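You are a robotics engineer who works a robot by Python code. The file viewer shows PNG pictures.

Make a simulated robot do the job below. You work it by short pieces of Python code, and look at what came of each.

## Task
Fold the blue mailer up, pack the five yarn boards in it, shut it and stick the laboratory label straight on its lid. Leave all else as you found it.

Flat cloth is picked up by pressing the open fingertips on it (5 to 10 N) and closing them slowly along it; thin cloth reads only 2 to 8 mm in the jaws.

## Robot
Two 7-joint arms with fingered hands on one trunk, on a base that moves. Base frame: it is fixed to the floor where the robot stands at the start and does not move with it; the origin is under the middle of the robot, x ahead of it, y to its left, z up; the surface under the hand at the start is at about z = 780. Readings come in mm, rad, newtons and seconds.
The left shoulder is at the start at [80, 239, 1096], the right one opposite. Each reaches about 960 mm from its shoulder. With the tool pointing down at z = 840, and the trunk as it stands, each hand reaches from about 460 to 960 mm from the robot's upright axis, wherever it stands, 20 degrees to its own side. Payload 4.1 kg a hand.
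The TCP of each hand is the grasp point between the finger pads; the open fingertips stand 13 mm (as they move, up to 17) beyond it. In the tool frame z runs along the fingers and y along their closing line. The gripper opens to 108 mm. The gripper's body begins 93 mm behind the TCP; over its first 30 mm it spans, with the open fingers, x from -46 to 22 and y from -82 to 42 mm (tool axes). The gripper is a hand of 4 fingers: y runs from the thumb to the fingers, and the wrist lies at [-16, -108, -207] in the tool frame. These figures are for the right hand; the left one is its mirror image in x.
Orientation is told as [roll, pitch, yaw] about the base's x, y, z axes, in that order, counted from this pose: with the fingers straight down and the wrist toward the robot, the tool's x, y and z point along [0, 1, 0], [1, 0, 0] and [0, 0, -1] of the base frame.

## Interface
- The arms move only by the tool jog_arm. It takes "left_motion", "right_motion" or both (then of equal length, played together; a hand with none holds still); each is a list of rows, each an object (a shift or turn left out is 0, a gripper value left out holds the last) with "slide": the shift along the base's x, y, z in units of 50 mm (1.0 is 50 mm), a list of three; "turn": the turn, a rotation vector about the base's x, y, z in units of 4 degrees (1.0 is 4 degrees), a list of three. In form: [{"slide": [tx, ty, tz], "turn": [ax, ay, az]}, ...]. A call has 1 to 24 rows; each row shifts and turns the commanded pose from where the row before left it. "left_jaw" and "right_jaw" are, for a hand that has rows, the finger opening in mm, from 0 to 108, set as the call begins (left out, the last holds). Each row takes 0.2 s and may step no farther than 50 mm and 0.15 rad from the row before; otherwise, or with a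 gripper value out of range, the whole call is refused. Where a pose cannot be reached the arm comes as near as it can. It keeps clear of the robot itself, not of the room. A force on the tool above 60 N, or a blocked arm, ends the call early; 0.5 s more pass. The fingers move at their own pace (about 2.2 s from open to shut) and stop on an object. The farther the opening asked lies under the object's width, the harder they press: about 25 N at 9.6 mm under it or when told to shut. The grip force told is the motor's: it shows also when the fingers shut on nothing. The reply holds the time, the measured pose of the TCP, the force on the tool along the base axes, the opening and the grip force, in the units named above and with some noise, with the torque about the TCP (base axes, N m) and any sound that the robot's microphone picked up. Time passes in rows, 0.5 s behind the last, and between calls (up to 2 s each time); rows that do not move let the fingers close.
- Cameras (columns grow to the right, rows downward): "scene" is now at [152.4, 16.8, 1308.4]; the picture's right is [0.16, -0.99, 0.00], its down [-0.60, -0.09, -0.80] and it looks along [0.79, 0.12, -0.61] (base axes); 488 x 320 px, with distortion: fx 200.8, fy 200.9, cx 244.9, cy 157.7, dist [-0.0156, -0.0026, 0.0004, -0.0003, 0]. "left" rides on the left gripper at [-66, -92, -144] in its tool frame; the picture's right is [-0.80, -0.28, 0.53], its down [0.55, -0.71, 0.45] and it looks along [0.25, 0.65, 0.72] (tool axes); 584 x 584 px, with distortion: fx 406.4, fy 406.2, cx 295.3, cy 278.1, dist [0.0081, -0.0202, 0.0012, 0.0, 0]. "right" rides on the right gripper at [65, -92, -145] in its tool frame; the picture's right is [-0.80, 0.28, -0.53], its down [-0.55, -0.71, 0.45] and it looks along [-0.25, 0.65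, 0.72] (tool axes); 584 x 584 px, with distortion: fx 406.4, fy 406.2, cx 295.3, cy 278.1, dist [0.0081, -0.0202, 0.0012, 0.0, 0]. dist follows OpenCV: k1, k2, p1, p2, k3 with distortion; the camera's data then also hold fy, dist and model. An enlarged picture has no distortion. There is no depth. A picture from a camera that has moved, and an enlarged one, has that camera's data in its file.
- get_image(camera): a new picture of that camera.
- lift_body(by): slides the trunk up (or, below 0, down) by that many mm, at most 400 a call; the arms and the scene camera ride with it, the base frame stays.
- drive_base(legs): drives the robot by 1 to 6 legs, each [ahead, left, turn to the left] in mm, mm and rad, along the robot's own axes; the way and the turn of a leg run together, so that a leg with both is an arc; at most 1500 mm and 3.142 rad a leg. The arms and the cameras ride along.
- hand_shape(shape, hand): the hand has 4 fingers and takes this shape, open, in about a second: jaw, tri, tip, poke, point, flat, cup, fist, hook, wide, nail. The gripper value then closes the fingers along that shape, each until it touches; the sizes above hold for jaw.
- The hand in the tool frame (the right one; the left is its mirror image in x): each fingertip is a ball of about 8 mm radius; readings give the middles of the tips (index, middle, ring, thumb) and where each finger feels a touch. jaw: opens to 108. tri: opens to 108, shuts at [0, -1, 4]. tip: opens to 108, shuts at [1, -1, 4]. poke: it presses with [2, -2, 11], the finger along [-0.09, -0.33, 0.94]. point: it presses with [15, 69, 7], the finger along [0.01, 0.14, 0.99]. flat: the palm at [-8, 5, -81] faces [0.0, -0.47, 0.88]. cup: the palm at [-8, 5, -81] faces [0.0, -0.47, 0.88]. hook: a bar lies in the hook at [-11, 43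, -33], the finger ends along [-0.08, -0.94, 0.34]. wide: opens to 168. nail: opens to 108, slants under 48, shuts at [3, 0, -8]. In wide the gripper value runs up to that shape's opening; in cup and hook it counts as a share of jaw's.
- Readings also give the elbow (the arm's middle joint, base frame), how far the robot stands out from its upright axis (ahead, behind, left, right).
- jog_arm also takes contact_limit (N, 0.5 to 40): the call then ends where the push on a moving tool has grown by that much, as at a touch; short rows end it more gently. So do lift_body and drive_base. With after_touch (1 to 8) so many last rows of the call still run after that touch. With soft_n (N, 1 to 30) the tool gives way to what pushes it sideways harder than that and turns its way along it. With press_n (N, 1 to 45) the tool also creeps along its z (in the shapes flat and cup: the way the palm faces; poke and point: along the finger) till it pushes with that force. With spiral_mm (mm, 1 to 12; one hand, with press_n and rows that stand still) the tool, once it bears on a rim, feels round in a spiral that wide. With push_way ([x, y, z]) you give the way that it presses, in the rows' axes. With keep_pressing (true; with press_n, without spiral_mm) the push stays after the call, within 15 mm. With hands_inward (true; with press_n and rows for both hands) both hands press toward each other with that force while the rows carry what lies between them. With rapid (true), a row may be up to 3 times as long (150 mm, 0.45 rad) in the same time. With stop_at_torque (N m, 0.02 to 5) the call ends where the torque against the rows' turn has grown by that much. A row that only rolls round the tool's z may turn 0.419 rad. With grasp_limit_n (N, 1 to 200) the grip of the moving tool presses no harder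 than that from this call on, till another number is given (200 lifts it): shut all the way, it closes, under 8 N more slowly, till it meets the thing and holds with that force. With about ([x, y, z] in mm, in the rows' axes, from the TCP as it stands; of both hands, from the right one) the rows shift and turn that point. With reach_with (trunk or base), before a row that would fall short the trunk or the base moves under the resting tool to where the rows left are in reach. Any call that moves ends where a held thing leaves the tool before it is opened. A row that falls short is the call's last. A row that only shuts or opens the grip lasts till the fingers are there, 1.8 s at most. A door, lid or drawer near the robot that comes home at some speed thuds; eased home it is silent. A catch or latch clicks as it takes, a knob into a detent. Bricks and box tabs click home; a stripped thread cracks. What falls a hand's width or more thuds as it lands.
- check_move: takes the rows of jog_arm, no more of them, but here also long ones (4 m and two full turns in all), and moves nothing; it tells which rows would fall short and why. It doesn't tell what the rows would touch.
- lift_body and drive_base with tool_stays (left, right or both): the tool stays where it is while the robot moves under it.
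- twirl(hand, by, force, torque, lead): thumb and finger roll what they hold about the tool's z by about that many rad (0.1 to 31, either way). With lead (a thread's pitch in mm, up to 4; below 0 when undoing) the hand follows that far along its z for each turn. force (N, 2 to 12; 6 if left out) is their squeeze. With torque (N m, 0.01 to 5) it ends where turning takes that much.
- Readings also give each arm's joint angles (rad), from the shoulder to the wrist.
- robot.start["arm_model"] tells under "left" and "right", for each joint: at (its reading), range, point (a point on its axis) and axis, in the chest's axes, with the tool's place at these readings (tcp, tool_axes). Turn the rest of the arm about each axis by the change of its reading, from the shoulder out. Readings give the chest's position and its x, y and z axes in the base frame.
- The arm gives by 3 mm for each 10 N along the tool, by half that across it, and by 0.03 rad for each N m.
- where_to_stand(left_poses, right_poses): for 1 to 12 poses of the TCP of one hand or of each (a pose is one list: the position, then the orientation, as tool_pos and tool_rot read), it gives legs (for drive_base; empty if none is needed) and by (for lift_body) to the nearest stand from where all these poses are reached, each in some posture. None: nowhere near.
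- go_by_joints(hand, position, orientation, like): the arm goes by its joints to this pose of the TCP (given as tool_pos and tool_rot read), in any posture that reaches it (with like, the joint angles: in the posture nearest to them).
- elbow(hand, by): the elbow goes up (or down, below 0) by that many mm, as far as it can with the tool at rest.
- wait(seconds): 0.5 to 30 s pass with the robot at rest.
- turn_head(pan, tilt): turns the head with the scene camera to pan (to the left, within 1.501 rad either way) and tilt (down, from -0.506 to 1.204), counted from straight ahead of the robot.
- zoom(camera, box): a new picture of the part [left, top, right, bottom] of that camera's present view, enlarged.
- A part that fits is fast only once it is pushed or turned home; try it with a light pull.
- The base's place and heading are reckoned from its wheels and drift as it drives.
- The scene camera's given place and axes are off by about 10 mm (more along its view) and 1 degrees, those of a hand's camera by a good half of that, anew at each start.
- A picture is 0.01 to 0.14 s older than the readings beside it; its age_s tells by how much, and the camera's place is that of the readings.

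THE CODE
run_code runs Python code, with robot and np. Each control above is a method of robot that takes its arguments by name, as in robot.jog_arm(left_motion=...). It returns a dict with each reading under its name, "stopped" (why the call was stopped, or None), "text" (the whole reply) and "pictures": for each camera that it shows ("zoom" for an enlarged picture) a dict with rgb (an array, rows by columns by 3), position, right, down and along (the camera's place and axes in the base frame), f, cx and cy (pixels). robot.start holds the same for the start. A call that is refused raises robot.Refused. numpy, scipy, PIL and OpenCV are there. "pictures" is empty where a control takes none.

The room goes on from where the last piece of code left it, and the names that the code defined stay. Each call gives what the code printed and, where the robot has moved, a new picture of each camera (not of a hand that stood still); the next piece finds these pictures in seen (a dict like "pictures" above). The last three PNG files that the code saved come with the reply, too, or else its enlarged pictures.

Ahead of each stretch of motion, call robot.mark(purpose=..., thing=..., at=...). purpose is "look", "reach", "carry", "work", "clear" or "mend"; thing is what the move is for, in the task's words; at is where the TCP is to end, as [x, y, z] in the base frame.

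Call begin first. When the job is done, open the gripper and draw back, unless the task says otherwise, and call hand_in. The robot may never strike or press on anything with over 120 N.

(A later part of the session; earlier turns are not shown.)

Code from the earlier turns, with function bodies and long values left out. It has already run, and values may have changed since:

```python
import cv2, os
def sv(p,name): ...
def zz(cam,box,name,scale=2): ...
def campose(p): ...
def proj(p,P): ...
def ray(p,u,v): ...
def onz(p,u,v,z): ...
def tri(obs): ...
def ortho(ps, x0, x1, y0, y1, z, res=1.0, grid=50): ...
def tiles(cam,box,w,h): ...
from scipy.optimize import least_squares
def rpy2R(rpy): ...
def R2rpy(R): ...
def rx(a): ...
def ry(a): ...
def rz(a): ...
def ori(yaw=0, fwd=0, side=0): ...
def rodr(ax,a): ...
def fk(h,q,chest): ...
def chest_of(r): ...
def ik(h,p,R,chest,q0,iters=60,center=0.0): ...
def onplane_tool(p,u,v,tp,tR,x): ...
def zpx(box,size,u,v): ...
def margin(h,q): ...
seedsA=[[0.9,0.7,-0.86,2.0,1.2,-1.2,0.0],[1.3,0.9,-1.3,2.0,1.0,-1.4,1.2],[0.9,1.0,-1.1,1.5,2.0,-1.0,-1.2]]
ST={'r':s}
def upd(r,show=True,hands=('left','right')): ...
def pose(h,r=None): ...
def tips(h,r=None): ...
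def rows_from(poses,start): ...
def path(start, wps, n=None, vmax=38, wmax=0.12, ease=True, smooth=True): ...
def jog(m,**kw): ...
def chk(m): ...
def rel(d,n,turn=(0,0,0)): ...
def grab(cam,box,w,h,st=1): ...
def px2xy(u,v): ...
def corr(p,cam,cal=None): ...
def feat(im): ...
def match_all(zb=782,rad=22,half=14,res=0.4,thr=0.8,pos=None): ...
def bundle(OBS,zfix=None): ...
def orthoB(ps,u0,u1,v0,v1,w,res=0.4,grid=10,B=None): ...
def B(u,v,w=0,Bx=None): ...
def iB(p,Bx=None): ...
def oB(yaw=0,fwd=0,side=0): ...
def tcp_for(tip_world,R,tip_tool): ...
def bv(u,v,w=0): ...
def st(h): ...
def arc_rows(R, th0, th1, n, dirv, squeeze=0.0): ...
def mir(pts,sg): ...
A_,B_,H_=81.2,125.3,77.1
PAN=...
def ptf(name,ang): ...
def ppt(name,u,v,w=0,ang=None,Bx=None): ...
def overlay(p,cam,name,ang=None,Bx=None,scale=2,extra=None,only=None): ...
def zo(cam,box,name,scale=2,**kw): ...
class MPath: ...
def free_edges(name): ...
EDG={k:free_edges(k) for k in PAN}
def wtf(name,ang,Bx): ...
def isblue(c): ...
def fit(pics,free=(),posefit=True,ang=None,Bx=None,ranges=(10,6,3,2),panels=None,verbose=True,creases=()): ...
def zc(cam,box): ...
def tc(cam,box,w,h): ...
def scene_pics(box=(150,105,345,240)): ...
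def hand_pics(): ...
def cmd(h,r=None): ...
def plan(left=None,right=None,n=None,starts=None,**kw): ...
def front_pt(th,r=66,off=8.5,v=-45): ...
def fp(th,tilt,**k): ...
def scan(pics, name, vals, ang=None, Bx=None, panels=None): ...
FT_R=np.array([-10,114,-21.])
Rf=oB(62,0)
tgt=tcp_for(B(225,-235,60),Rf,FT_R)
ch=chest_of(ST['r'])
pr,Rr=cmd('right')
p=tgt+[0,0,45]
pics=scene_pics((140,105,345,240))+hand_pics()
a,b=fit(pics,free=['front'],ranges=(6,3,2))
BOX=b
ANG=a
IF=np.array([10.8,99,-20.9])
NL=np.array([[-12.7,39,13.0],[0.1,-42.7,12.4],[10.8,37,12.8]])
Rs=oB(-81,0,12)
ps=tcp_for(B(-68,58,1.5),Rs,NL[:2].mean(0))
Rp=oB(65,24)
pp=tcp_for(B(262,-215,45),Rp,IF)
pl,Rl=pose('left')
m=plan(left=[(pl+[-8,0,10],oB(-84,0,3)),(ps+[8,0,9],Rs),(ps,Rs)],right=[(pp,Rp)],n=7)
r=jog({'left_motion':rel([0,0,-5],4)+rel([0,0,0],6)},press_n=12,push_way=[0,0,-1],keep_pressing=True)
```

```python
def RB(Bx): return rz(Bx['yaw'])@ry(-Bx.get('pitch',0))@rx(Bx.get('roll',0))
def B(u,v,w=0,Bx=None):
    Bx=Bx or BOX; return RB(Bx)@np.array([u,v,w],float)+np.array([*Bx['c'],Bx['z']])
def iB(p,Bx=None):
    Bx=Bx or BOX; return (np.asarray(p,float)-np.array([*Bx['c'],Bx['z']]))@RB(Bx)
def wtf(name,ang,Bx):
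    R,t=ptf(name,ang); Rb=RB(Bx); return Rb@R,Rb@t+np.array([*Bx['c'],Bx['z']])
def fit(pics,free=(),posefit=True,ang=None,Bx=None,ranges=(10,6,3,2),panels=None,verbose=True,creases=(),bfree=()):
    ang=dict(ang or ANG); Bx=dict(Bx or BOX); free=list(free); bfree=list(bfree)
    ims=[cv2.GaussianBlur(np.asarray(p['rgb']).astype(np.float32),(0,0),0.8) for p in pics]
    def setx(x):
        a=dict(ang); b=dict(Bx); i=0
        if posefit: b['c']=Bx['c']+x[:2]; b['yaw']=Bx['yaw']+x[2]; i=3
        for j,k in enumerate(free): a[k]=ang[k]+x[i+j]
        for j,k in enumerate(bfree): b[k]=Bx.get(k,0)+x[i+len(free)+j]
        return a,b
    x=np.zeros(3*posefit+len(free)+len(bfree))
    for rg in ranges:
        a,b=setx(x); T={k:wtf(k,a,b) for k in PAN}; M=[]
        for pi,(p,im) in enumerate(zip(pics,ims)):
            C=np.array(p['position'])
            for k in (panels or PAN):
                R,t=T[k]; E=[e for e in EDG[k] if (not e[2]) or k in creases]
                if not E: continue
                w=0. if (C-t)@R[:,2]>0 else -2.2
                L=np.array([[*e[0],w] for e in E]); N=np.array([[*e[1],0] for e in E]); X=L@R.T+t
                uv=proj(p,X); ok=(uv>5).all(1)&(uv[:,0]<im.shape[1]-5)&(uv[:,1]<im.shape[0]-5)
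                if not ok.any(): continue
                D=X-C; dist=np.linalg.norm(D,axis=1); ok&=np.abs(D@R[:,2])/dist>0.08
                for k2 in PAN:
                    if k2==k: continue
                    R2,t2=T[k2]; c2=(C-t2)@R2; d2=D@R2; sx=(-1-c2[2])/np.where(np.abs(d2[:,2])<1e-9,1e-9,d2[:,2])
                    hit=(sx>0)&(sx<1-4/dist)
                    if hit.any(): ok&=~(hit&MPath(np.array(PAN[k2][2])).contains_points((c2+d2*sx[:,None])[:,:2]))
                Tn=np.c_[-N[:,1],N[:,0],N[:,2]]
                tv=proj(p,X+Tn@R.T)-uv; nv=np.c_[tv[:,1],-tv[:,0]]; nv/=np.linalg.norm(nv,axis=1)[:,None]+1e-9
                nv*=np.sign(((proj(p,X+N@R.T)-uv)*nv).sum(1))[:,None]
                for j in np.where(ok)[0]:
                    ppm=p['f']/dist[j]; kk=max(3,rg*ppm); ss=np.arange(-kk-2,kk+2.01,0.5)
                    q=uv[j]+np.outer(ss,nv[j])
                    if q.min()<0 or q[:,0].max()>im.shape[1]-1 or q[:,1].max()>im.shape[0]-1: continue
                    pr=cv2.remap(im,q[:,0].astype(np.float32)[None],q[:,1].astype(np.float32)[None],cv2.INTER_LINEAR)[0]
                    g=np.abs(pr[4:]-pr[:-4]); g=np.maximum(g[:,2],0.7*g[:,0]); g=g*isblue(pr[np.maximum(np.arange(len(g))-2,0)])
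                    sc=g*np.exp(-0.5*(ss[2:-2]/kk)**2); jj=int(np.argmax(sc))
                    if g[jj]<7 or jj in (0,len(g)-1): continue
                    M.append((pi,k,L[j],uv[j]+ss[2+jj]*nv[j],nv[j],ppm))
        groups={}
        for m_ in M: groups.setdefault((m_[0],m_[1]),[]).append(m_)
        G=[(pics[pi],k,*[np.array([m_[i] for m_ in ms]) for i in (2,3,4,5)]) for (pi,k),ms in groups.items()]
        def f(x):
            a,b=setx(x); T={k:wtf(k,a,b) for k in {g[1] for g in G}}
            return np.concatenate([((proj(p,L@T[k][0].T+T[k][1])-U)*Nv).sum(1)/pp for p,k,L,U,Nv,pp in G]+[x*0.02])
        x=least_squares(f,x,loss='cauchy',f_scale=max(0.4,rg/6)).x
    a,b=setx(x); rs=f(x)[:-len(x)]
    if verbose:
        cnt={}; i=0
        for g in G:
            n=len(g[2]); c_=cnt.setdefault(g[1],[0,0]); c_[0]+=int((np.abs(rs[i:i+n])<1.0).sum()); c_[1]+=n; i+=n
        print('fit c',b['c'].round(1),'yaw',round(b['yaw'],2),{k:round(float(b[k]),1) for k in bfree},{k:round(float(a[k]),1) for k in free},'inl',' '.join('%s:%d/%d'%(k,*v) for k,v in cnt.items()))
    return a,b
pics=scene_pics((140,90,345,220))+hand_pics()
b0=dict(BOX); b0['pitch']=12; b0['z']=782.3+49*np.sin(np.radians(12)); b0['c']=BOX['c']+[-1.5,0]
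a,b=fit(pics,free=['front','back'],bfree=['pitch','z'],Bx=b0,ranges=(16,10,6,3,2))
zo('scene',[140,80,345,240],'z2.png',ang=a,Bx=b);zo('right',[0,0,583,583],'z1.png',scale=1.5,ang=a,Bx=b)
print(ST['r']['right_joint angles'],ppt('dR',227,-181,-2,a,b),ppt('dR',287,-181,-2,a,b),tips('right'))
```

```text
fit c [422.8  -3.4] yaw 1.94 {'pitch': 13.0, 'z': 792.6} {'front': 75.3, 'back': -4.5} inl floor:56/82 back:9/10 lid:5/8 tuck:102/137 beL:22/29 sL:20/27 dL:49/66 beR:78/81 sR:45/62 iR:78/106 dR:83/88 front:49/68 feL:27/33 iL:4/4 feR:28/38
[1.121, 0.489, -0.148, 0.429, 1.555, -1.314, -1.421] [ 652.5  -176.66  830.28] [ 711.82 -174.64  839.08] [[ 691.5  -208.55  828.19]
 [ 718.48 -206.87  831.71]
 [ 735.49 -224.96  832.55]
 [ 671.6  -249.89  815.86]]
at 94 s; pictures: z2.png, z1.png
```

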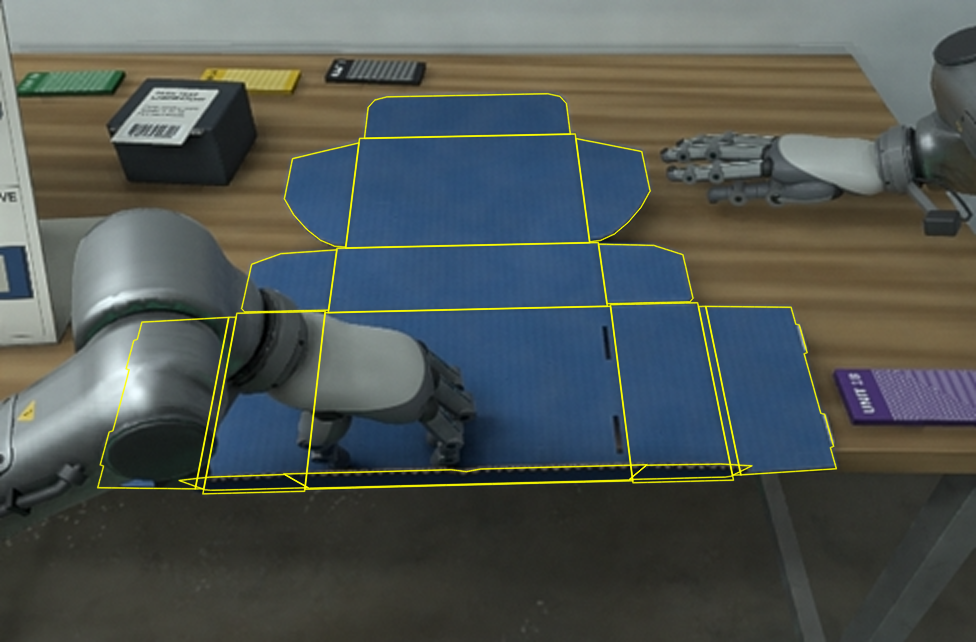

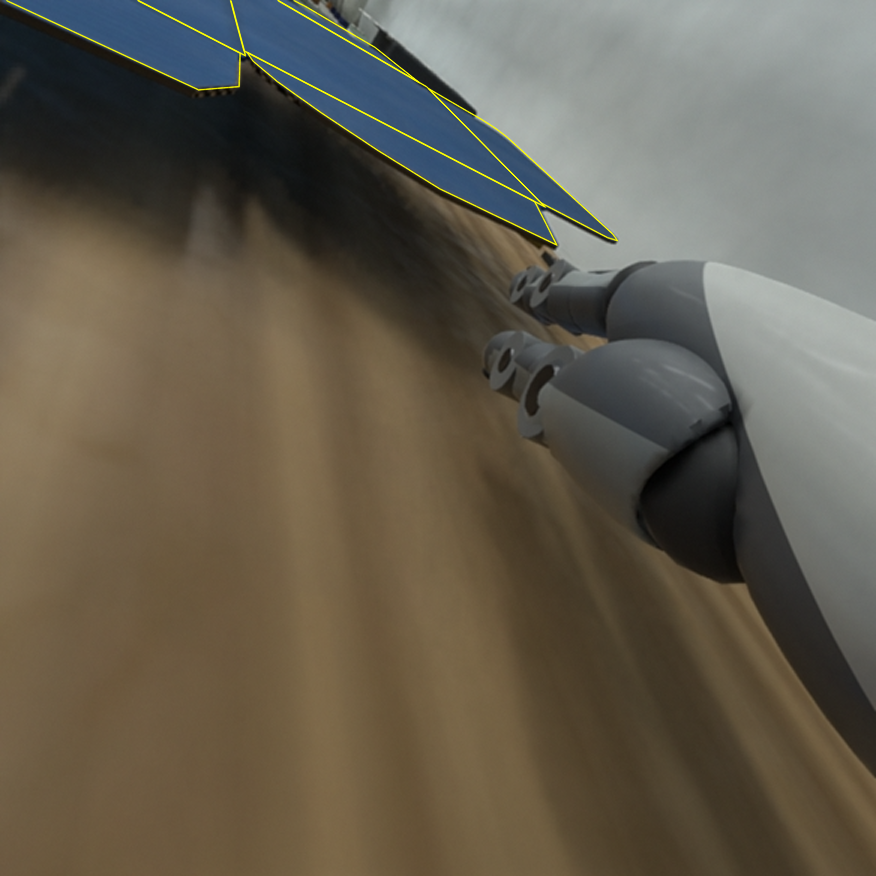

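```python
BOX['c']=np.array([424.0,-3.4]); BOX['yaw']=1.94; BOX['z']=782.3; ANG['front']=74.5
IF=np.array([12.2,100.9,-22.7])
Rp=oB(66,25)
robot.mark(purpose='reach',thing='blue mailer, lid',at=list(tcp_for([672,-142,818],Rp,IF)))
m=plan(right=[(tcp_for([655,-198,812],Rp,IF),Rp),(tcp_for([672,-144,810],Rp,IF),Rp),(tcp_for([672,-142,820],Rp,IF),Rp)],n=9)
m['right_motion']+=rel([0,0,0],2)
chk(m); jog(m); st('right')
zo('scene',[140,80,345,240],'z2.png',ang=a,Bx=b);
```

```text
every row is in reach
right fingertips at the last pose, as now bent (base frame): [[672.0, -142.0, 820.0], [700.0, -140.0, 824.0], [717.0, -158.0, 825.0], [654.0, -184.0, 807.0]]
t 97.8 stopped: None
  left pos [357.8, 53.4, 793.9] rpy [ 12.   -0.6 -79.7] F [-3.5, 1.1, 11.3] T [-0.39, -0.18, -0.09] w 60.2 g 0.1
  right pos [653.7, -223.8, 757.7] rpy [  0.4 -25.1  67.8] F [0.3, 0.3, -1.3] T [0.01, 0.02, 0.02] w 0.0 g 0.0
  > left_mean force: [-3.49, 2.13, 11.83]
  > left_touch: [[-12.1, 41.1, 12.2], [11.8, 36.0, 11.7], -, -]
  > right_mean force: [0.09, -0.45, -0.59]
  > right_touch: [-, [-7.1, 86.4, -62.2], -, -]
  > right joints allow a turn about the tool's z of: [3.142, -0.175]
   right tips(box) [[244.6, -148.6, 38.8], [224.2, -189.4, 25.6]] tool [[12.2, 100.9, -22.7], [14.1, 54.0, -30.0]]
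at 98 s; pictures: scene, right, z2.png
```

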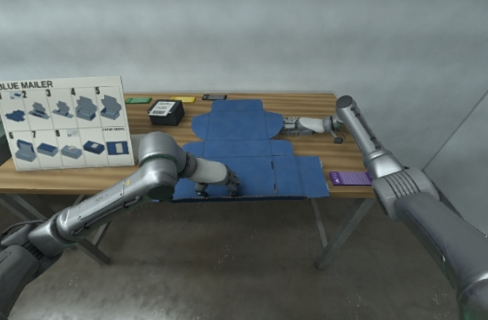

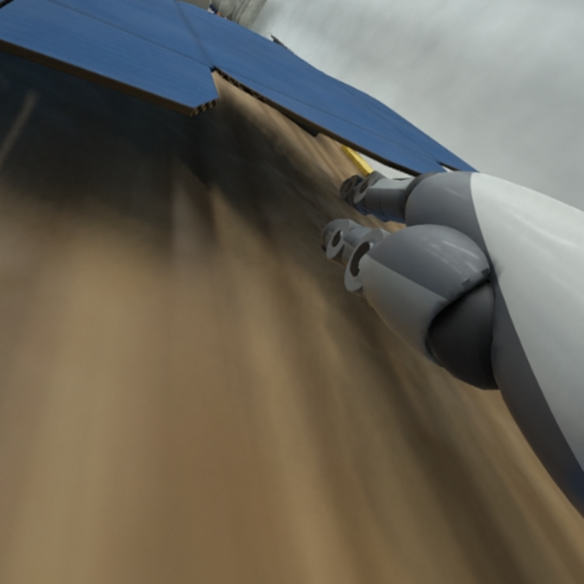

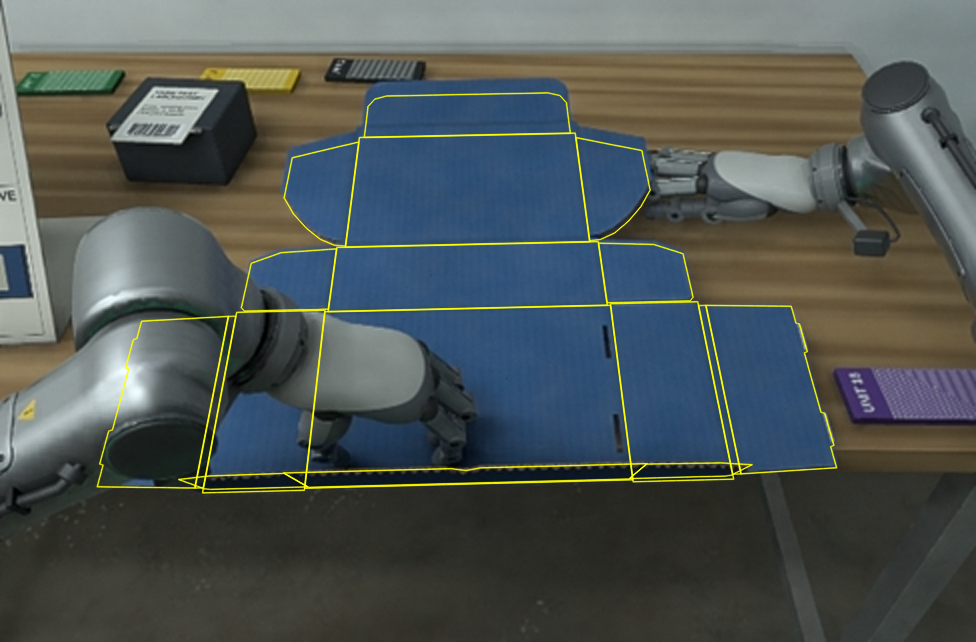

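```python
def chain(pts,step=6):
    out=[]
    for (a,ra),(b_,rb) in zip(pts[:-1],pts[1:]):
        a=np.array(a,float);b_=np.array(b_,float); n=max(2,int(np.linalg.norm(b_-a)/step)+1)
        for t in np.linspace(0,1,n): out.append([*(a+(b_-a)*t),ra+(rb-ra)*t])
    return out
def hand_model(h,shape,w=60):
    S={}
    S['palm']=chain([((-16,-108,-207),44),((-16,-75,-163),40),((-16,-55,-140),33)])+sum([chain([((x,-45,-130),26),((x,-10,-120),26),((x,18,-100),20)]) for x in (0,-26)],[])
    S['cam']=chain([((65,-97,-152),18),((65,-103,-160),18)])+chain([((55,-97,-160),8),((15,-80,-160),8)])
    if shape=='flat':
        S['index']=chain([((9,32,-82),10),((10,69,-53),10),((11,88,-38),9),((12.2,100.9,-22.7),7.5)])
        S['middle']=chain([((-10,35,-88),10),((-10,79,-55),10),((-11,99,-38),9),((-12,112,-21),7.5)])
        S['ring']=chain([((-30,30,-84),10),((-32,68,-54),10),((-34,87,-38),9),((-36,100,-21),7.5)])
        S['thumb']=chain([((0,-34,-93),14),((5,-15,-77),19),((9,4,-62),12),((12,33,-44),10),((14,54,-30),8)])
    else:
        y=w/2+7.5
        if shape=='jaw':
            for n,x,mx,dy,dz in (('index',9,9,0,0),('middle',-10,-10,9,-3),('ring',-28,-30,2,-3)):
                S[n]=chain([((mx,32+dy*0.3,-82+dz),10),((x,37+0.24*y+dy,-38+dz),10),((x,20+0.6*y+dy*0.6,-12+dz*0.7),9),((x,y,3.6+(dz if n=='ring' else 0)),7.5)])
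            S['thumb']=chain([((0,-34,-93),14),((0,-38,-74),19),((0,-36-0.3*y,-50),12),((-2,-27-0.55*y,-18),10),((-0.12*y+1,-y,3),8)])
        else:
            S['index']=chain([((9,32,-82),10),((4,27+y,-42),10),((2,16+y,-19),9),((1,y,-8.3),7.5)])
            S['middle']=chain([((-10,35,-88),10),((-10,38,-42),10),((-10,12,-36),9),((-9,-3.5,-51),7.5)])
            S['ring']=chain([((-30,30,-84),10),((-28,30,-42),10),((-28,4,-42),9),((-27,-8.6,-59.5),7.5)])
            S['thumb']=chain([((0,-34,-93),14),((0,-36,-72),19),((0,-14-y,-45),12),((-1,-24-y,-21),10),((-1,-y-0.7,-8.8),7.5)])
    S={k:np.array(v) for k,v in S.items()}
    if h=='left':
        for v in S.values(): v[:,0]*=-1
    return S
def poly_dist(P,X):
    P=np.array(P,float); d=np.full(len(X),1e9)
    for a_,b_ in zip(P,np.roll(P,-1,0)):
        e=b_-a_; t=np.clip((X-a_)@e/(e@e),0,1); d=np.minimum(d,np.linalg.norm(X-a_-t[:,None]*e,axis=1))
    return np.where(MPath(P).contains_points(X),0,d)
def clear(S,p,R,ang=None,Bx=None,panels=None,top=4,table=True):
    out=[]
    for k in (panels or PAN):
        Rk,tk=wtf(k,ang or ANG,Bx or BOX)
        for n,A in S.items():
            L=(A[:,:3]@R.T+p-tk)@Rk; d=np.hypot(poly_dist(PAN[k][2],L[:,:2]),np.maximum(np.abs(L[:,2]+1.1)-1.1,0))-A[:,3]
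            out.append((round(float(d.min()),1),n,k))
    if table:
        for n,A in S.items():
            W=A[:,:3]@R.T+p; d=np.hypot(np.maximum(376-W[:,0],0),np.maximum(W[:,2]-780,0))-A[:,3]; out.append((round(float(d.min()),1),n,'table'))
    return sorted(out)[:top]
SL=hand_model('left','jaw',60); SF=hand_model('right','flat')
def level(R,pts):
    # tip the hand about its x axis till the two points lie level
    best=min(np.arange(-20,20,0.1),key=lambda f:abs(((pts[0]-pts[1])@(R@rx(f)).T)[2])); return R@rx(best)
CL=np.array([[-13.5,39,11.5],[-1.0,-41.5,11.5]])
RL=level(oB(-84,0,39),CL); PL=tcp_for(B(-10,58,0),RL,CL.mean(0)); print(PL,np.degrees(R2rpy(RL)),iB(CL@RL.T+PL))
for th in (0,120,130,135):
    a_=dict(ANG); a_['back']=th; print(th,clear(SL,PL,RL,a_,panels=['front','feL','back','lid','dL','tuck','beL'],table=False))
robot.mark(purpose='reach',thing='blue mailer, floor',at=list(PL))
pl,Rl=pose('left')
m=plan(left=[(pl+[6,0,16],oB(-81,0,12)),(PL+[-4,0,20],level(oB(-83,0,27),CL)),(PL+[0,0,10],RL)],n=8)
chk(m)
```

```text
[410.39  54.2  795.85] [ 39.22  -5.59 -86.61] [[-13.81  17.45  -0.01]
 [ -6.19  98.55   0.01]]
0 [(8.1, 'palm', 'front'), (13.9, 'palm', 'feL'), (16.5, 'thumb', 'front'), (20.1, 'index', 'front')]
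120 [(8.1, 'palm', 'front'), (13.9, 'palm', 'feL'), (16.5, 'thumb', 'front'), (20.1, 'index', 'front')]
130 [(8.1, 'palm', 'front'), (8.5, 'palm', 'lid'), (10.3, 'palm', 'dL'), (13.9, 'palm', 'feL')]
135 [(-8.4, 'palm', 'dL'), (-8.2, 'palm', 'lid'), (3.6, 'ring', 'lid'), (3.9, 'palm', 'tuck')]
every row is in reach
left fingertips at the last pose, as now bent (base frame): [[408.0, 16.0, 798.0], [423.0, 20.0, 810.0], [433.0, 20.0, 824.0], [413.0, 94.0, 800.0]]
at 98 s; pictures: scene
```

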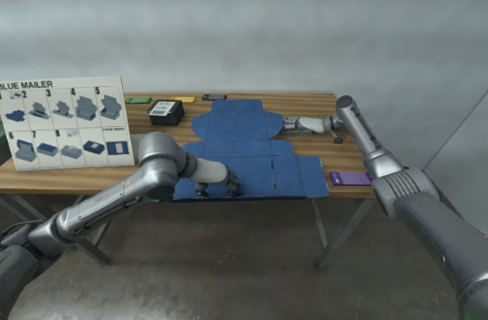

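```python
jog(m)
r=jog({'left_motion':rel([0,0,-13],5)+rel([0,0,0],4)},press_n=22,push_way=[0,0,-1],keep_pressing=True); st('left'); st('right')
pics=scene_pics((140,90,345,220))+hand_pics()
a0=dict(ANG); a0['back']=17
a,b=fit(pics,free=['front','back','lid','dR'],ang=a0,ranges=(16,10,6,3,2))
zo('scene',[140,80,345,240],'z2.png',ang=a,Bx=b);
```

```text
t 99.9 stopped: None
  left pos [409.7, 57.1, 802.8] rpy [ 39.1  -5.6 -86.2] F [0.1, -0.6, 1.4] T [0.04, -0.02, 0.0] w 60.4 g 0.1
  right pos [655.2, -223.7, 756.3] rpy [  0.3 -25.   67.7] F [-0.7, 0.1, -0.2] T [-0.03, 0.02, -0.03] w 0.0 g 0.0
  > left_touch: [[-13.2, 40.5, 13.1], -, -, [-0.3, -43.0, 12.0]]
  > right_touch: [-, [-7.8, 90.1, -57.6], -, -]
  > left joints allow a turn about the tool's z of: [4.363, -1.222]
t 102.2 stopped: None
  left pos [408.4, 55.3, 796.9] rpy [ 39.6  -5.8 -86.3] F [1.1, 2.3, 20.2] T [-0.02, -0.08, 0.15] w 61.0 g 0.1
  right pos [654.8, -223.9, 756.6] rpy [  0.5 -24.9  67.6] F [0.8, -2.1, -2.1] T [0.06, 0.05, -0.08] w 103.7 g 0.1
  > left_mean force: [1.45, 1.64, 23.56]
  > left_touch: [[-13.1, 40.3, 13.0], -, -, [0.1, -43.3, 13.7]]
  > right_mean force: [0.12, -0.87, -2.08]
  > right_touch: [[16.7, 91.2, -52.2], -, -, -]
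  > left joints allow a turn about the tool's z of: [4.363, -1.222]
   left tips(box) [[-16.3, 20.4, 10.7], [-9.9, 97.5, 11.1]] tool [[-7.9, 38.1, 3.5], [4.0, -38.3, 2.8]]
   right tips(box) [[246.5, -147.9, 43.0], [225.2, -190.9, 24.3]] tool [[12.1, 104.0, -27.4], [13.8, 52.6, -30.6]]
fit c [423.7  -1.1] yaw 2.19 {} {'front': 73.2, 'back': 11.5, 'lid': 5.2, 'dR': 23.5} inl back:10/12 lid:5/6 tuck:144/151 beL:46/67 dL:60/90 beR:79/90 sR:47/65 iR:74/75 dR:53/65 floor:27/31 front:61/75 feL:18/27 sL:5/18 feR:30/54
at 102 s; pictures: scene, right, left, z2.png
```

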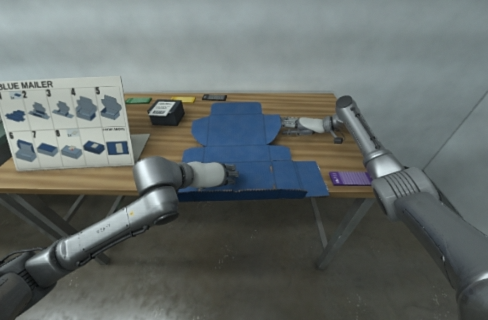

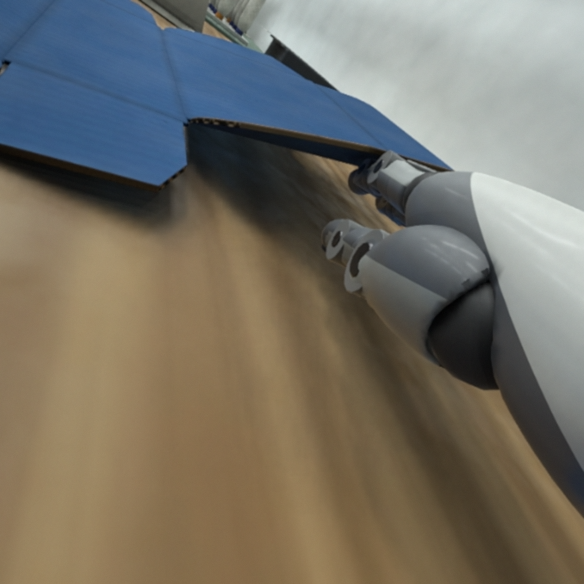

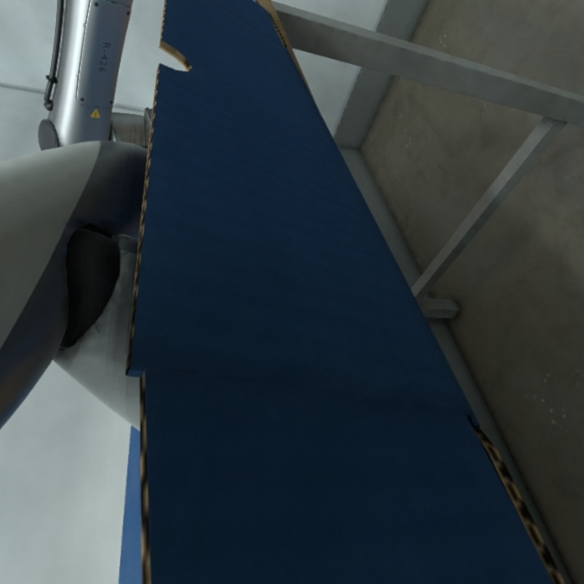

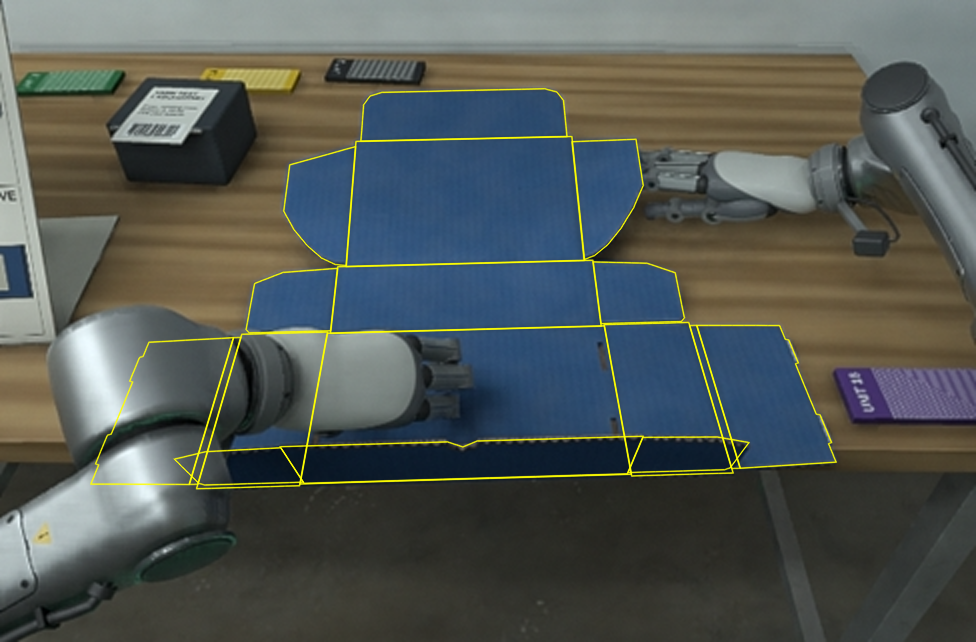

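```python
BOX=b; ANG=a
IF=np.array([12.1,104,-27.4])
def back_pose(al,r,v,yaw,tilt,side=0):
    R=oB(yaw,tilt,side); t=np.radians(al); return tcp_for(B(A_+r*np.cos(t),v,r*np.sin(t)),R,IF),R
robot.mark(purpose='work',thing='blue mailer, back wall',at=list(back_pose(120,110,-100,100,15)[0]))
m=plan(right=[back_pose(22,168,-143,70,29),back_pose(30,165,-136,73,33),back_pose(38,162,-128,77,35)],n=8)
m['right_motion']+=rel([0,0,0],3)
chk(m); jog(m); st('right')
pics=scene_pics((140,70,345,220))+hand_pics()
a0=dict(ANG); a0['back']=40; a0['back']=scan(pics,'back',np.arange(20,55,1.),ang=a0,panels=['beL','beR']); print(a0['back'])
a0['lid']=scan(pics,'lid',np.arange(-5,25,1.),ang=a0,panels=['dL','tuck']); a0['dR']=scan(pics,'dR',np.arange(0,70,2.),ang=a0)
a,b=fit(pics,free=['front','back','lid','dR'],ang=a0,ranges=(10,6,3,2))
zo('scene',[140,70,345,230],'z2.png',ang=a,Bx=b);
```

```text
every row is in reach
right fingertips at the last pose, as now bent (base frame): [[636.0, -121.0, 883.0], [661.0, -112.0, 885.0], [682.0, -128.0, 882.0], [626.0, -163.0, 855.0]]
t 104.9 stopped: None
  left pos [408.4, 55.5, 796.9] rpy [ 39.8  -6.  -86.2] F [1.7, 3.2, 22.5] T [-0.12, -0.07, 0.09] w 59.9 g 0.1
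  right pos [635.5, -192.0, 801.2] rpy [  0.2 -35.2  78.8] F [0.7, -0.6, -1.2] T [0.0, 0.1, -0.06] w 0.0 g 0.1
  > left_mean force: [1.78, 3.37, 22.15]
  > left_touch: [[-12.9, 39.7, 12.8], -, -, [-0.3, -42.8, 12.0]]
  > right_mean force: [1.25, -1.11, -2.15]
  > right_touch: [[17.3, 107.5, -34.5], -, -, -]
  > right joints allow a turn about the tool's z of: [3.491, 0.0]
   right tips(box) [[208.7, -127.5, 101.1], [197.0, -171.0, 74.3]] tool [[12.5, 104.9, -26.6], [13.8, 52.6, -30.6]]
39.0
fit c [422.8  -1.6] yaw 2.24 {} {'front': 73.7, 'back': 37.5, 'lid': 7.1, 'dR': 17.0} inl lid:6/6 tuck:131/137 dL:111/117 back:13/16 dR:66/72 floor:44/62 beL:57/88 sL:11/23 beR:81/92 sR:62/69 iR:90/90 front:44/77 feL:17/28 feR:35/54 iL:18/40
at 105 s; pictures: scene, right, z2.png
```

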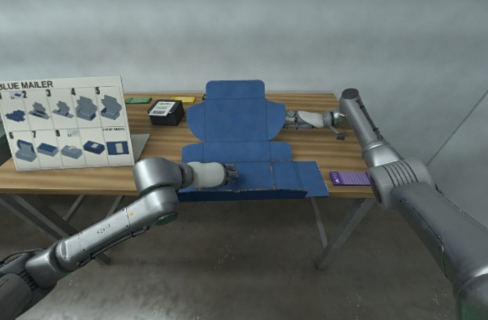

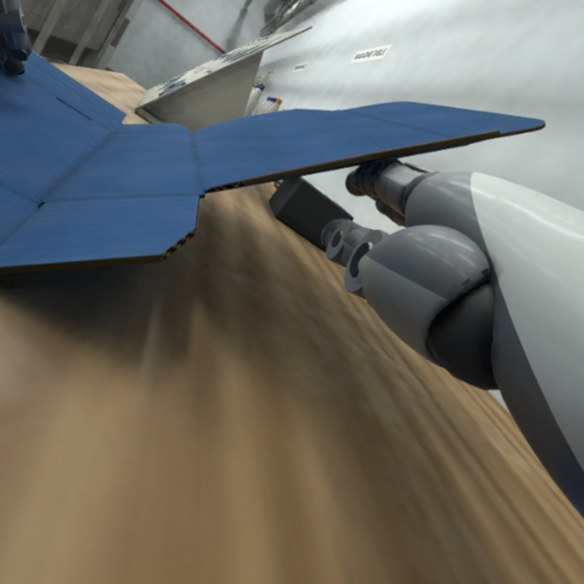

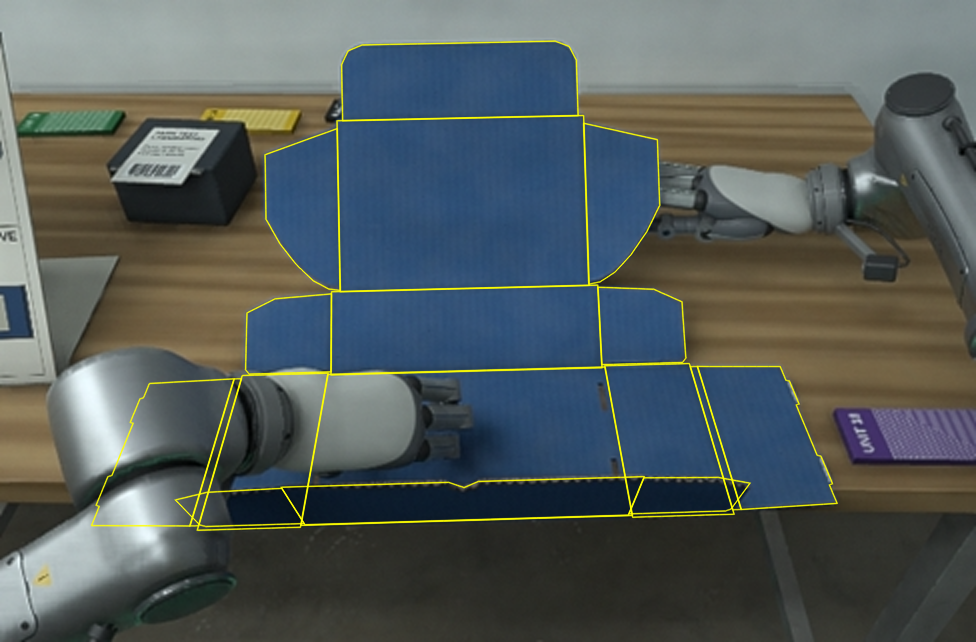

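```python
BOX=b; ANG=a
IF=np.array([12.5,104.9,-26.6])
def flat_model(h,T):
    S=hand_model(h,'flat'); sg=-1 if h=='left' else 1
    def ch_(p): 
        A=np.array(chain(p)); A[:,0]*=sg; return A
    S['index']=ch_([((9,32,-82),10),((10,72,-57),10),((11,91,-42),9),((12.5,104.9,-26.6),8)])
    S['middle']=ch_([((-10,35,-88),10),((-10,80,-56),10),((-11,100,-40),9),((-12,114,-23),8)])
    return S
SF=flat_model('right',None)
def on_panel(name,u,v,off,ang,R,tip):
    return tcp_for(ppt(name,u,v,-2.2-off,ang),R,tip),R
W=[]
for th,lid,r,v,yaw,tilt,side in [(48,7,155,-120,82,34,0),(60,6,145,-110,88,31,0),(75,5,130,-102,93,27,0),(90,4,118,-97,97,22,-4),(105,3,108,-95,99,16,-10),(118,3,102,-95,99,10,-16),(129,3,100,-95,99,6,-22)]:
    a_=dict(ANG); a_.update(back=th,lid=lid,dR=10)
    w=on_panel('lid',A_+r,v,8.5,a_,oB(yaw,tilt,side),IF); W.append(w)
    print(th,w[0].round(0),clear(SF,*w,a_,panels=['back','lid','dR','beR','tuck','feR','sR','iR'],top=5))
m=plan(right=W,n=20); chk(m)
```

```text
48 [ 618. -187.  816.] [(-0.1, 'index', 'dR'), (2.1, 'index', 'lid'), (14.1, 'middle', 'dR'), (17.2, 'thumb', 'dR'), (18.4, 'middle', 'lid')]
60 [ 596. -182.  829.] [(-0.2, 'index', 'dR'), (-0.1, 'index', 'lid'), (14.0, 'thumb', 'dR'), (17.8, 'middle', 'dR'), (18.0, 'middle', 'lid')]
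75 [ 566. -179.  835.] [(0.5, 'index', 'lid'), (0.6, 'index', 'dR'), (10.7, 'thumb', 'dR'), (21.2, 'middle', 'dR'), (21.2, 'middle', 'lid')]
90 [ 545. -179.  837.] [(0.5, 'index', 'lid'), (3.3, 'index', 'dR'), (10.0, 'thumb', 'dR'), (23.0, 'thumb', 'beR'), (23.6, 'middle', 'lid')]
105 [ 527. -182.  837.] [(0.5, 'index', 'lid'), (5.3, 'index', 'dR'), (9.9, 'thumb', 'dR'), (17.1, 'thumb', 'beR'), (22.9, 'middle', 'lid')]
118 [ 510. -187.  836.] [(0.5, 'index', 'lid'), (6.8, 'index', 'dR'), (9.5, 'thumb', 'dR'), (15.1, 'thumb', 'beR'), (18.4, 'index', 'back')]
129 [ 496. -190.  835.] [(0.5, 'index', 'lid'), (7.9, 'index', 'dR'), (9.5, 'thumb', 'dR'), (15.4, 'thumb', 'beR'), (16.5, 'index', 'back')]
every row is in reach
right fingertips at the last pose, as now bent (base frame): [[449.0, -95.0, 863.0], [470.0, -79.0, 868.0], [493.0, -85.0, 880.0], [459.0, -145.0, 860.0]]
at 105 s; pictures: scene
```

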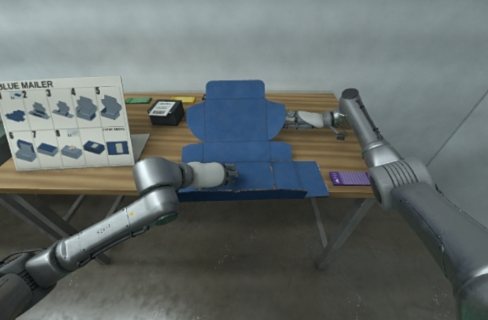

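```python
m=plan(right=W[:-1],n=17); m['right_motion']+=rel([0,0,0],2)
jog(m); st('right')
pics=scene_pics((140,60,345,220))+hand_pics()
a0=dict(ANG); a0.update(back=118,lid=3,dR=10)
a,b=fit(pics,free=['back','lid','dR'],ang=a0,ranges=(16,10,6,3,2))
zo('scene',[140,70,345,230],'z2.png',ang=a,Bx=b);zo('right',[0,0,583,583],'z1.png',scale=1.5,ang=a,Bx=b)
print(clear(SL,*pose('left'),a,b,panels=['back','lid','dL','tuck','beL'],table=False))
```

```text
t 109.3 stopped: None
  left pos [408.1, 55.2, 797.0] rpy [ 39.8  -5.9 -86.3] F [1.0, 3.3, 21.4] T [-0.02, -0.05, 0.05] w 59.5 g 0.1
  right pos [507.7, -186.2, 835.2] rpy [-16.3  -9.7 103.8] F [0.4, 0.5, 1.7] T [0.14, 0.12, -0.14] w 103.7 g 0.1
  > left_mean force: [1.67, 2.31, 21.97]
  > left_touch: [[-13.4, 39.4, 13.0], -, -, [-0.6, -43.1, 12.7]]
  > right_mean force: [1.28, 0.69, 2.02]
  > right_touch: [[18.6, 103.2, -24.0], -, -, -]
  > right joints allow a turn about the tool's z of: [2.967, -2.443]
   right tips(box) [[38.8, -94.7, 91.4], [46.8, -145.6, 86.9]] tool [[12.7, 104.0, -25.9], [13.8, 52.6, -30.6]]
fit c [422.5  -1.8] yaw 2.09 {} {'back': 117.8, 'lid': 4.7, 'dR': 11.5} inl tuck:121/121 back:5/5 lid:3/3 beL:41/50 dL:62/63 floor:70/78 beR:57/57 sR:35/44 iR:98/99 dR:88/98 front:47/77 feL:19/31 sL:14/25 feR:42/63 iL:1/2
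[(36.7, 'ring', 'back'), (37.5, 'ring', 'lid'), (40.6, 'palm', 'lid'), (44.4, 'palm', 'dL')]
at 109 s; pictures: scene, right, z2.png, z1.png
```

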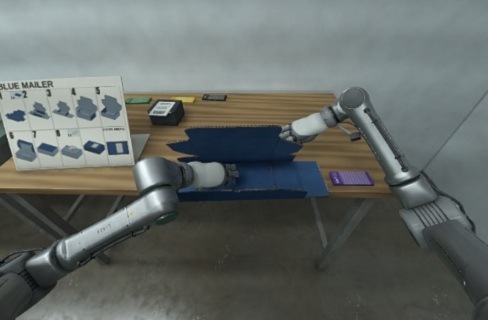

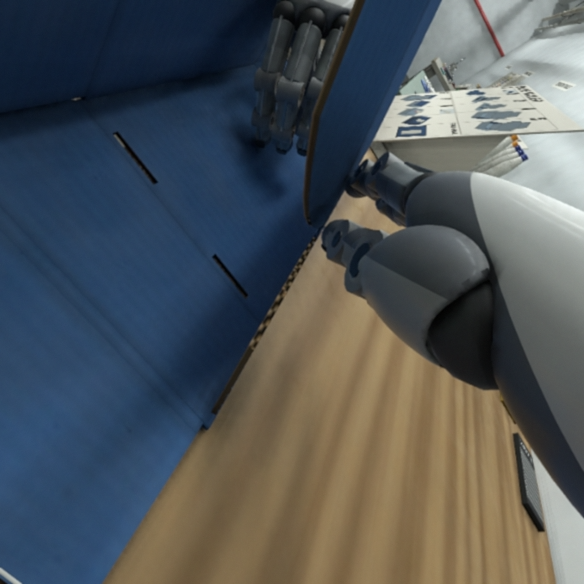

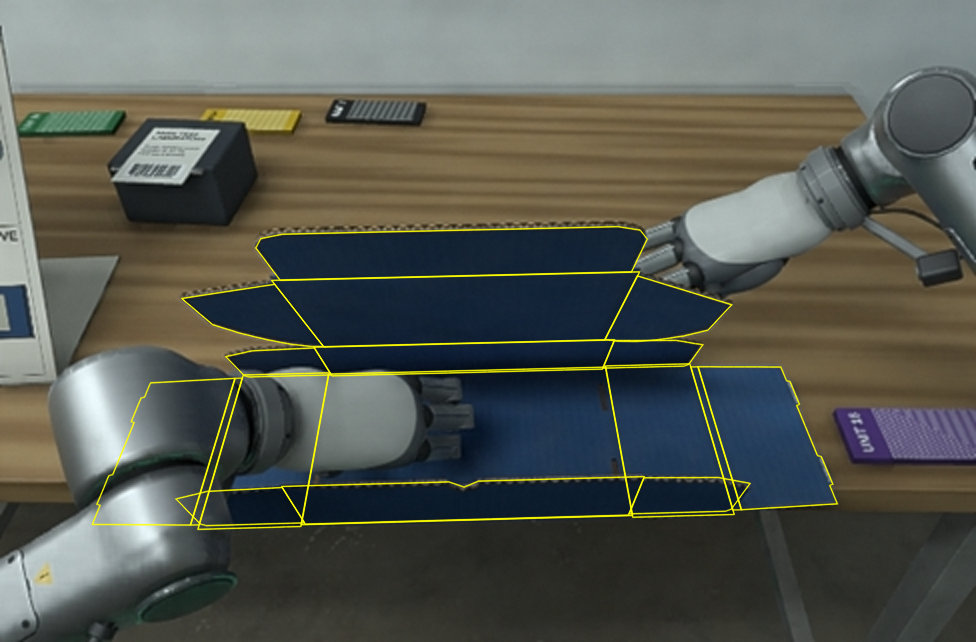

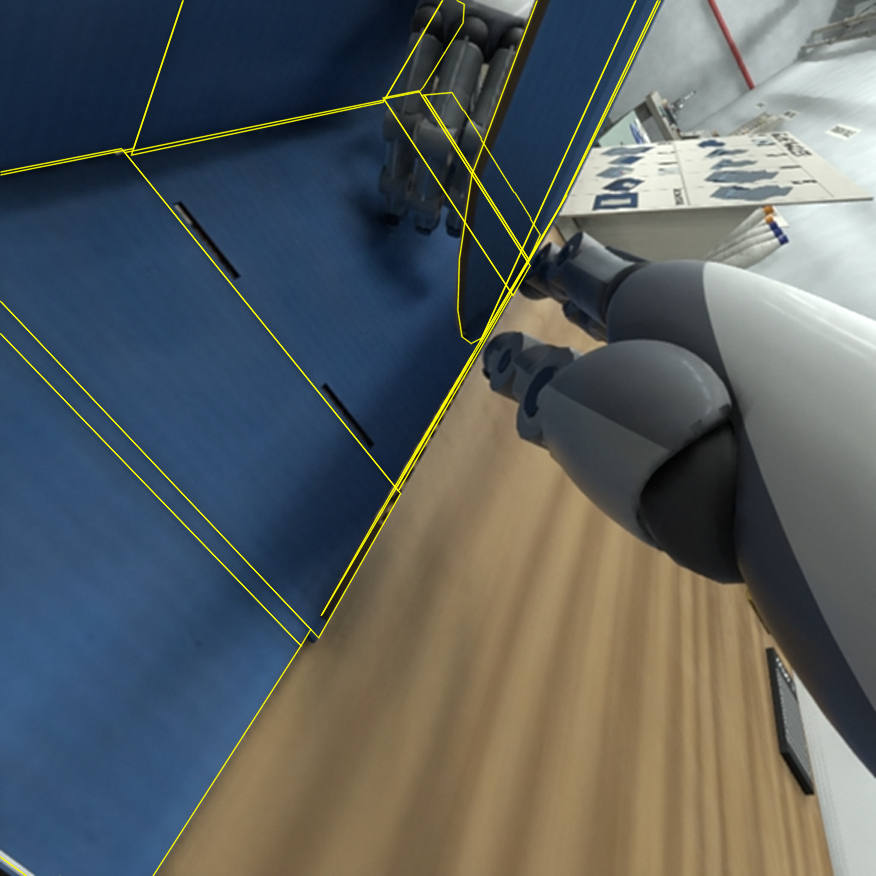

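```python
BOX=b; ANG=a
def bw(th,lid,r,v,yaw,tilt,side,off=8.5):
    a_=dict(ANG); a_.update(back=th,lid=lid,dR=10); return on_panel('lid',A_+r,v,off,a_,oB(yaw,tilt,side),IF)
m=plan(right=[bw(127,3,99,-95,99,6,-21),bw(136,1,96,-95,99,2,-25)],n=5); m['right_motion']+=rel([0,0,0],3)
jog(m); st('right')
pics=scene_pics((140,60,345,220))+hand_pics()[:1]
a0=dict(ANG); a0.update(back=135,lid=2,dR=10)
a,b=fit(pics,free=['back','lid'],ang=a0,ranges=(10,6,3,2))
robot.mark(purpose='clear',thing='blue mailer, back wall',at=list(bw(54,3,95,-125,92,15,-5)[0]))
m=plan(right=[bw(120,3,98,-97,99,8,-18),bw(100,3,98,-100,97,12,-12),bw(78,3,98,-108,95,15,-6),bw(54,3,95,-125,92,15,-5)],n=11); m['right_motion']+=rel([0,0,0],2)
chk(m); jog(m); st('right')
pics=scene_pics((140,60,345,220))+hand_pics()[:1]
a0=dict(ANG); a0.update(back=65,lid=2,dR=10); a0['back']=scan(pics,'back',np.arange(50,80,1.),ang=a0)
a,b=fit(pics,free=['front','back','lid','dR'],ang=a0,ranges=(10,6,3,2))
zo('scene',[140,60,345,230],'z2.png',ang=a,Bx=b);
```

```text
t 111.4 stopped: None
  left pos [408.0, 55.1, 796.7] rpy [ 39.8  -6.1 -86.2] F [1.8, 3.3, 21.2] T [-0.11, -0.19, 0.07] w 59.2 g 0.0
  right pos [488.1, -193.0, 833.1] rpy [-24.7  -2.8 102.2] F [0.4, 1.5, 3.5] T [0.24, 0.16, -0.15] w 103.7 g 0.1
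  > left_mean force: [1.19, 2.4, 21.39]
  > left_touch: [[-12.7, 40.1, 13.1], -, -, [0.0, -42.4, 11.1]]
  > right_mean force: [0.9, -0.31, 3.25]
  > right_touch: [[16.8, 104.8, -23.9], -, -, -]
  > right joints allow a turn about the tool's z of: [1.92, -3.665]
   right tips(box) [[18.8, -96.4, 74.4], [24.6, -147.2, 75.3]] tool [[12.3, 103.5, -26.2], [13.8, 52.6, -30.6]]
fit c [422.3  -1.9] yaw 2.11 {} {'back': 134.8, 'lid': 0.6} inl floor:45/73 iR:97/97 front:31/49 feL:25/32 sL:14/24 feR:39/52 sR:35/46 dR:22/23
every row is in reach
right fingertips at the last pose, as now bent (base frame): [[574.0, -123.0, 853.0], [596.0, -108.0, 854.0], [621.0, -118.0, 857.0], [576.0, -172.0, 844.0]]
t 114.9 stopped: None
  left pos [408.8, 54.7, 796.6] rpy [ 39.8  -6.  -86.3] F [0.5, 2.1, 22.2] T [-0.03, -0.12, 0.15] w 59.6 g 0.1
  right pos [597.2, -215.0, 802.6] rpy [ -4.9 -14.3  95.2] F [0.2, 0.2, 0.1] T [0.03, -0.01, 0.01] w 0.0 g 0.0
  > left_mean force: [0.98, 1.36, 22.01]
  > left_touch: [[-13.0, 40.0, 12.0], -, -, [-0.4, -42.3, 11.4]]
  > right_mean force: [0.2, -0.17, 0.22]
  > right joints allow a turn about the tool's z of: [3.84, -0.349]
   right tips(box) [[146.0, -126.1, 71.1], [148.1, -176.6, 61.7]] tool [[13.5, 103.9, -27.2], [13.8, 52.6, -30.6]]
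fit c [422.4  -1.7] yaw 2.12 {} {'front': 73.7, 'back': 56.7, 'lid': 0.1, 'dR': 10.6} inl lid:4/6 tuck:81/81 dL:90/109 dR:84/88 floor:61/86 back:10/12 beL:58/84 sL:8/17 iL:6/38 beR:83/87 sR:37/51 iR:94/94 front:30/48 feL:14/17 feR:21/39
at 115 s; pictures: scene, right, z2.png
```

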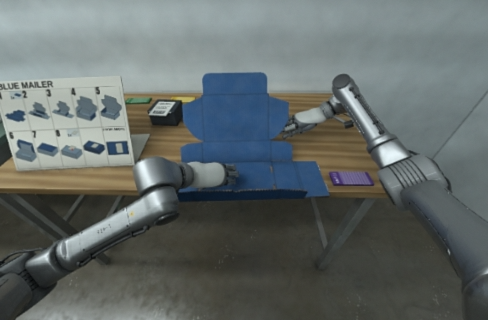

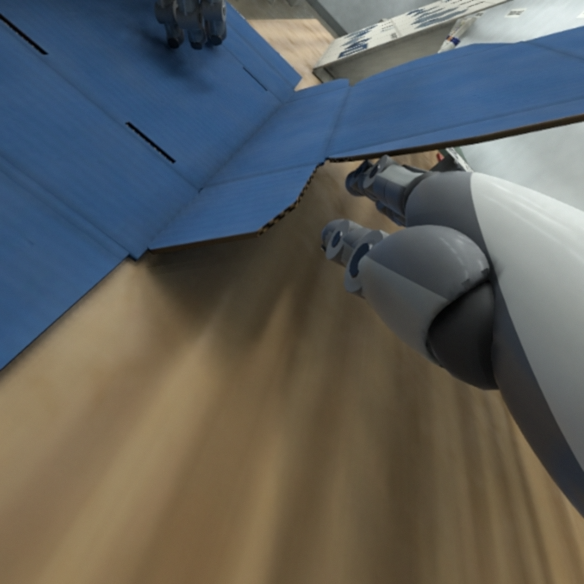

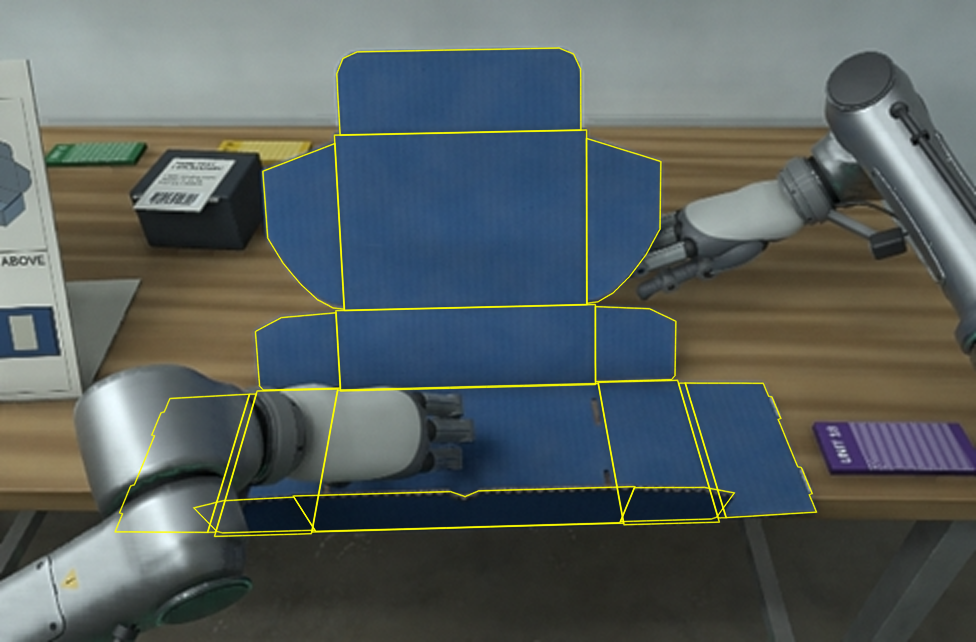

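```python
BOX=b; ANG=a
def sdist(S,p,R,name,ang,Bx=None):
    # signed distance of the hand from the outer face of one panel (negative: pushed through), with part and place
    Rk,tk=wtf(name,ang,Bx or BOX); best=(1e9,None,None)
    for n,A in S.items():
        L=(A[:,:3]@R.T+p-tk)@Rk; dp=poly_dist(PAN[name][2],L[:,:2]); z=-2.2-L[:,2]
        d=np.where(dp>0,np.hypot(dp,np.maximum(np.abs(L[:,2]+1.1)-1.1,0))-A[:,3],z-A[:,3]); i=int(np.argmin(d))
        if d[i]<best[0]: best=(float(d[i]),n,L[i,:2].round(0))
    return best
def touch(S,R,tip,name,u,v,ang,gap=0.0):
    # tip over (u,v) of the panel's outer face; the hand comes in along the face's normal till something touches
    Rk,tk=wtf(name,ang,BOX); off=60.
    for _ in range(60):
        p=tcp_for(ppt(name,u,v,-2.2-off,ang),R,tip); d,n,at=sdist(S,p,R,name,ang)
        if d<gap+0.2: break
        off-=max(0.2,min(d-gap,6))
    return p,n,at
MF=np.array([-12,114,-23.]); RF=np.array([-36,100,-21.])
WE=[]
for g,th,yaw,tilt,side,r,h in [(0,57,95,14,-15,54,46),(20,68,97,14,-22,54,46),(45,70,100,14,-32,55,44),(70,66,102,14,-42,56,42),(95,61,104,14,-50,58,38),(120,56,106,14,-55,62,36),(143,53,108,14,-58,66,34)]:
    a_=dict(ANG); a_.update(back=th,beR=g); R=oB(yaw,tilt,side)
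    p,n,at=touch(SF,R,IF,'beR',A_+h,-122.5-r,a_); WE.append((p,R))
    print(g,p.round(0),n,'h,r=',at[0]-81,-at[1]-122.5,clear(SF,p,R,a_,panels=[k for k in PAN if k!='beR'],top=3))
m=plan(right=WE,n=22); chk(m)
```

```text
0 [ 587. -265.  764.] index h,r= 58.0 76.5 [(12.9, 'thumb', 'table'), (22.0, 'index', 'table'), (27.1, 'middle', 'table')]
20 [ 564. -264.  785.] index h,r= 46.0 53.5 [(29.9, 'middle', 'dR'), (30.7, 'thumb', 'table'), (33.2, 'thumb', 'iR')]
45 [ 551. -252.  797.] index h,r= 44.0 54.5 [(18.0, 'ring', 'dR'), (25.1, 'middle', 'dR'), (28.4, 'middle', 'back')]
70 [ 550. -241.  809.] middle h,r= 63.0 43.5 [(12.4, 'ring', 'dR'), (30.3, 'ring', 'back'), (33.0, 'middle', 'dR')]
95 [ 547. -219.  820.] middle h,r= 61.0 55.5 [(31.5, 'ring', 'dR'), (38.0, 'ring', 'back'), (40.3, 'ring', 'lid')]
120 [ 551. -184.  828.] middle h,r= 59.0 69.5 [(46.0, 'thumb', 'back'), (47.6, 'cam', 'table'), (48.2, 'ring', 'lid')]
143 [ 566. -150.  823.] middle h,r= 57.0 79.5 [(20.8, 'thumb', 'back'), (35.2, 'cam', 'table'), (36.9, 'thumb', 'dR')]
every row is in reach
right fingertips at the last pose, as now bent (base frame): [[485.0, -79.0, 839.0], [494.0, -62.0, 858.0], [509.0, -69.0, 879.0], [510.0, -124.0, 833.0]]
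at 115 s; pictures: scene
```

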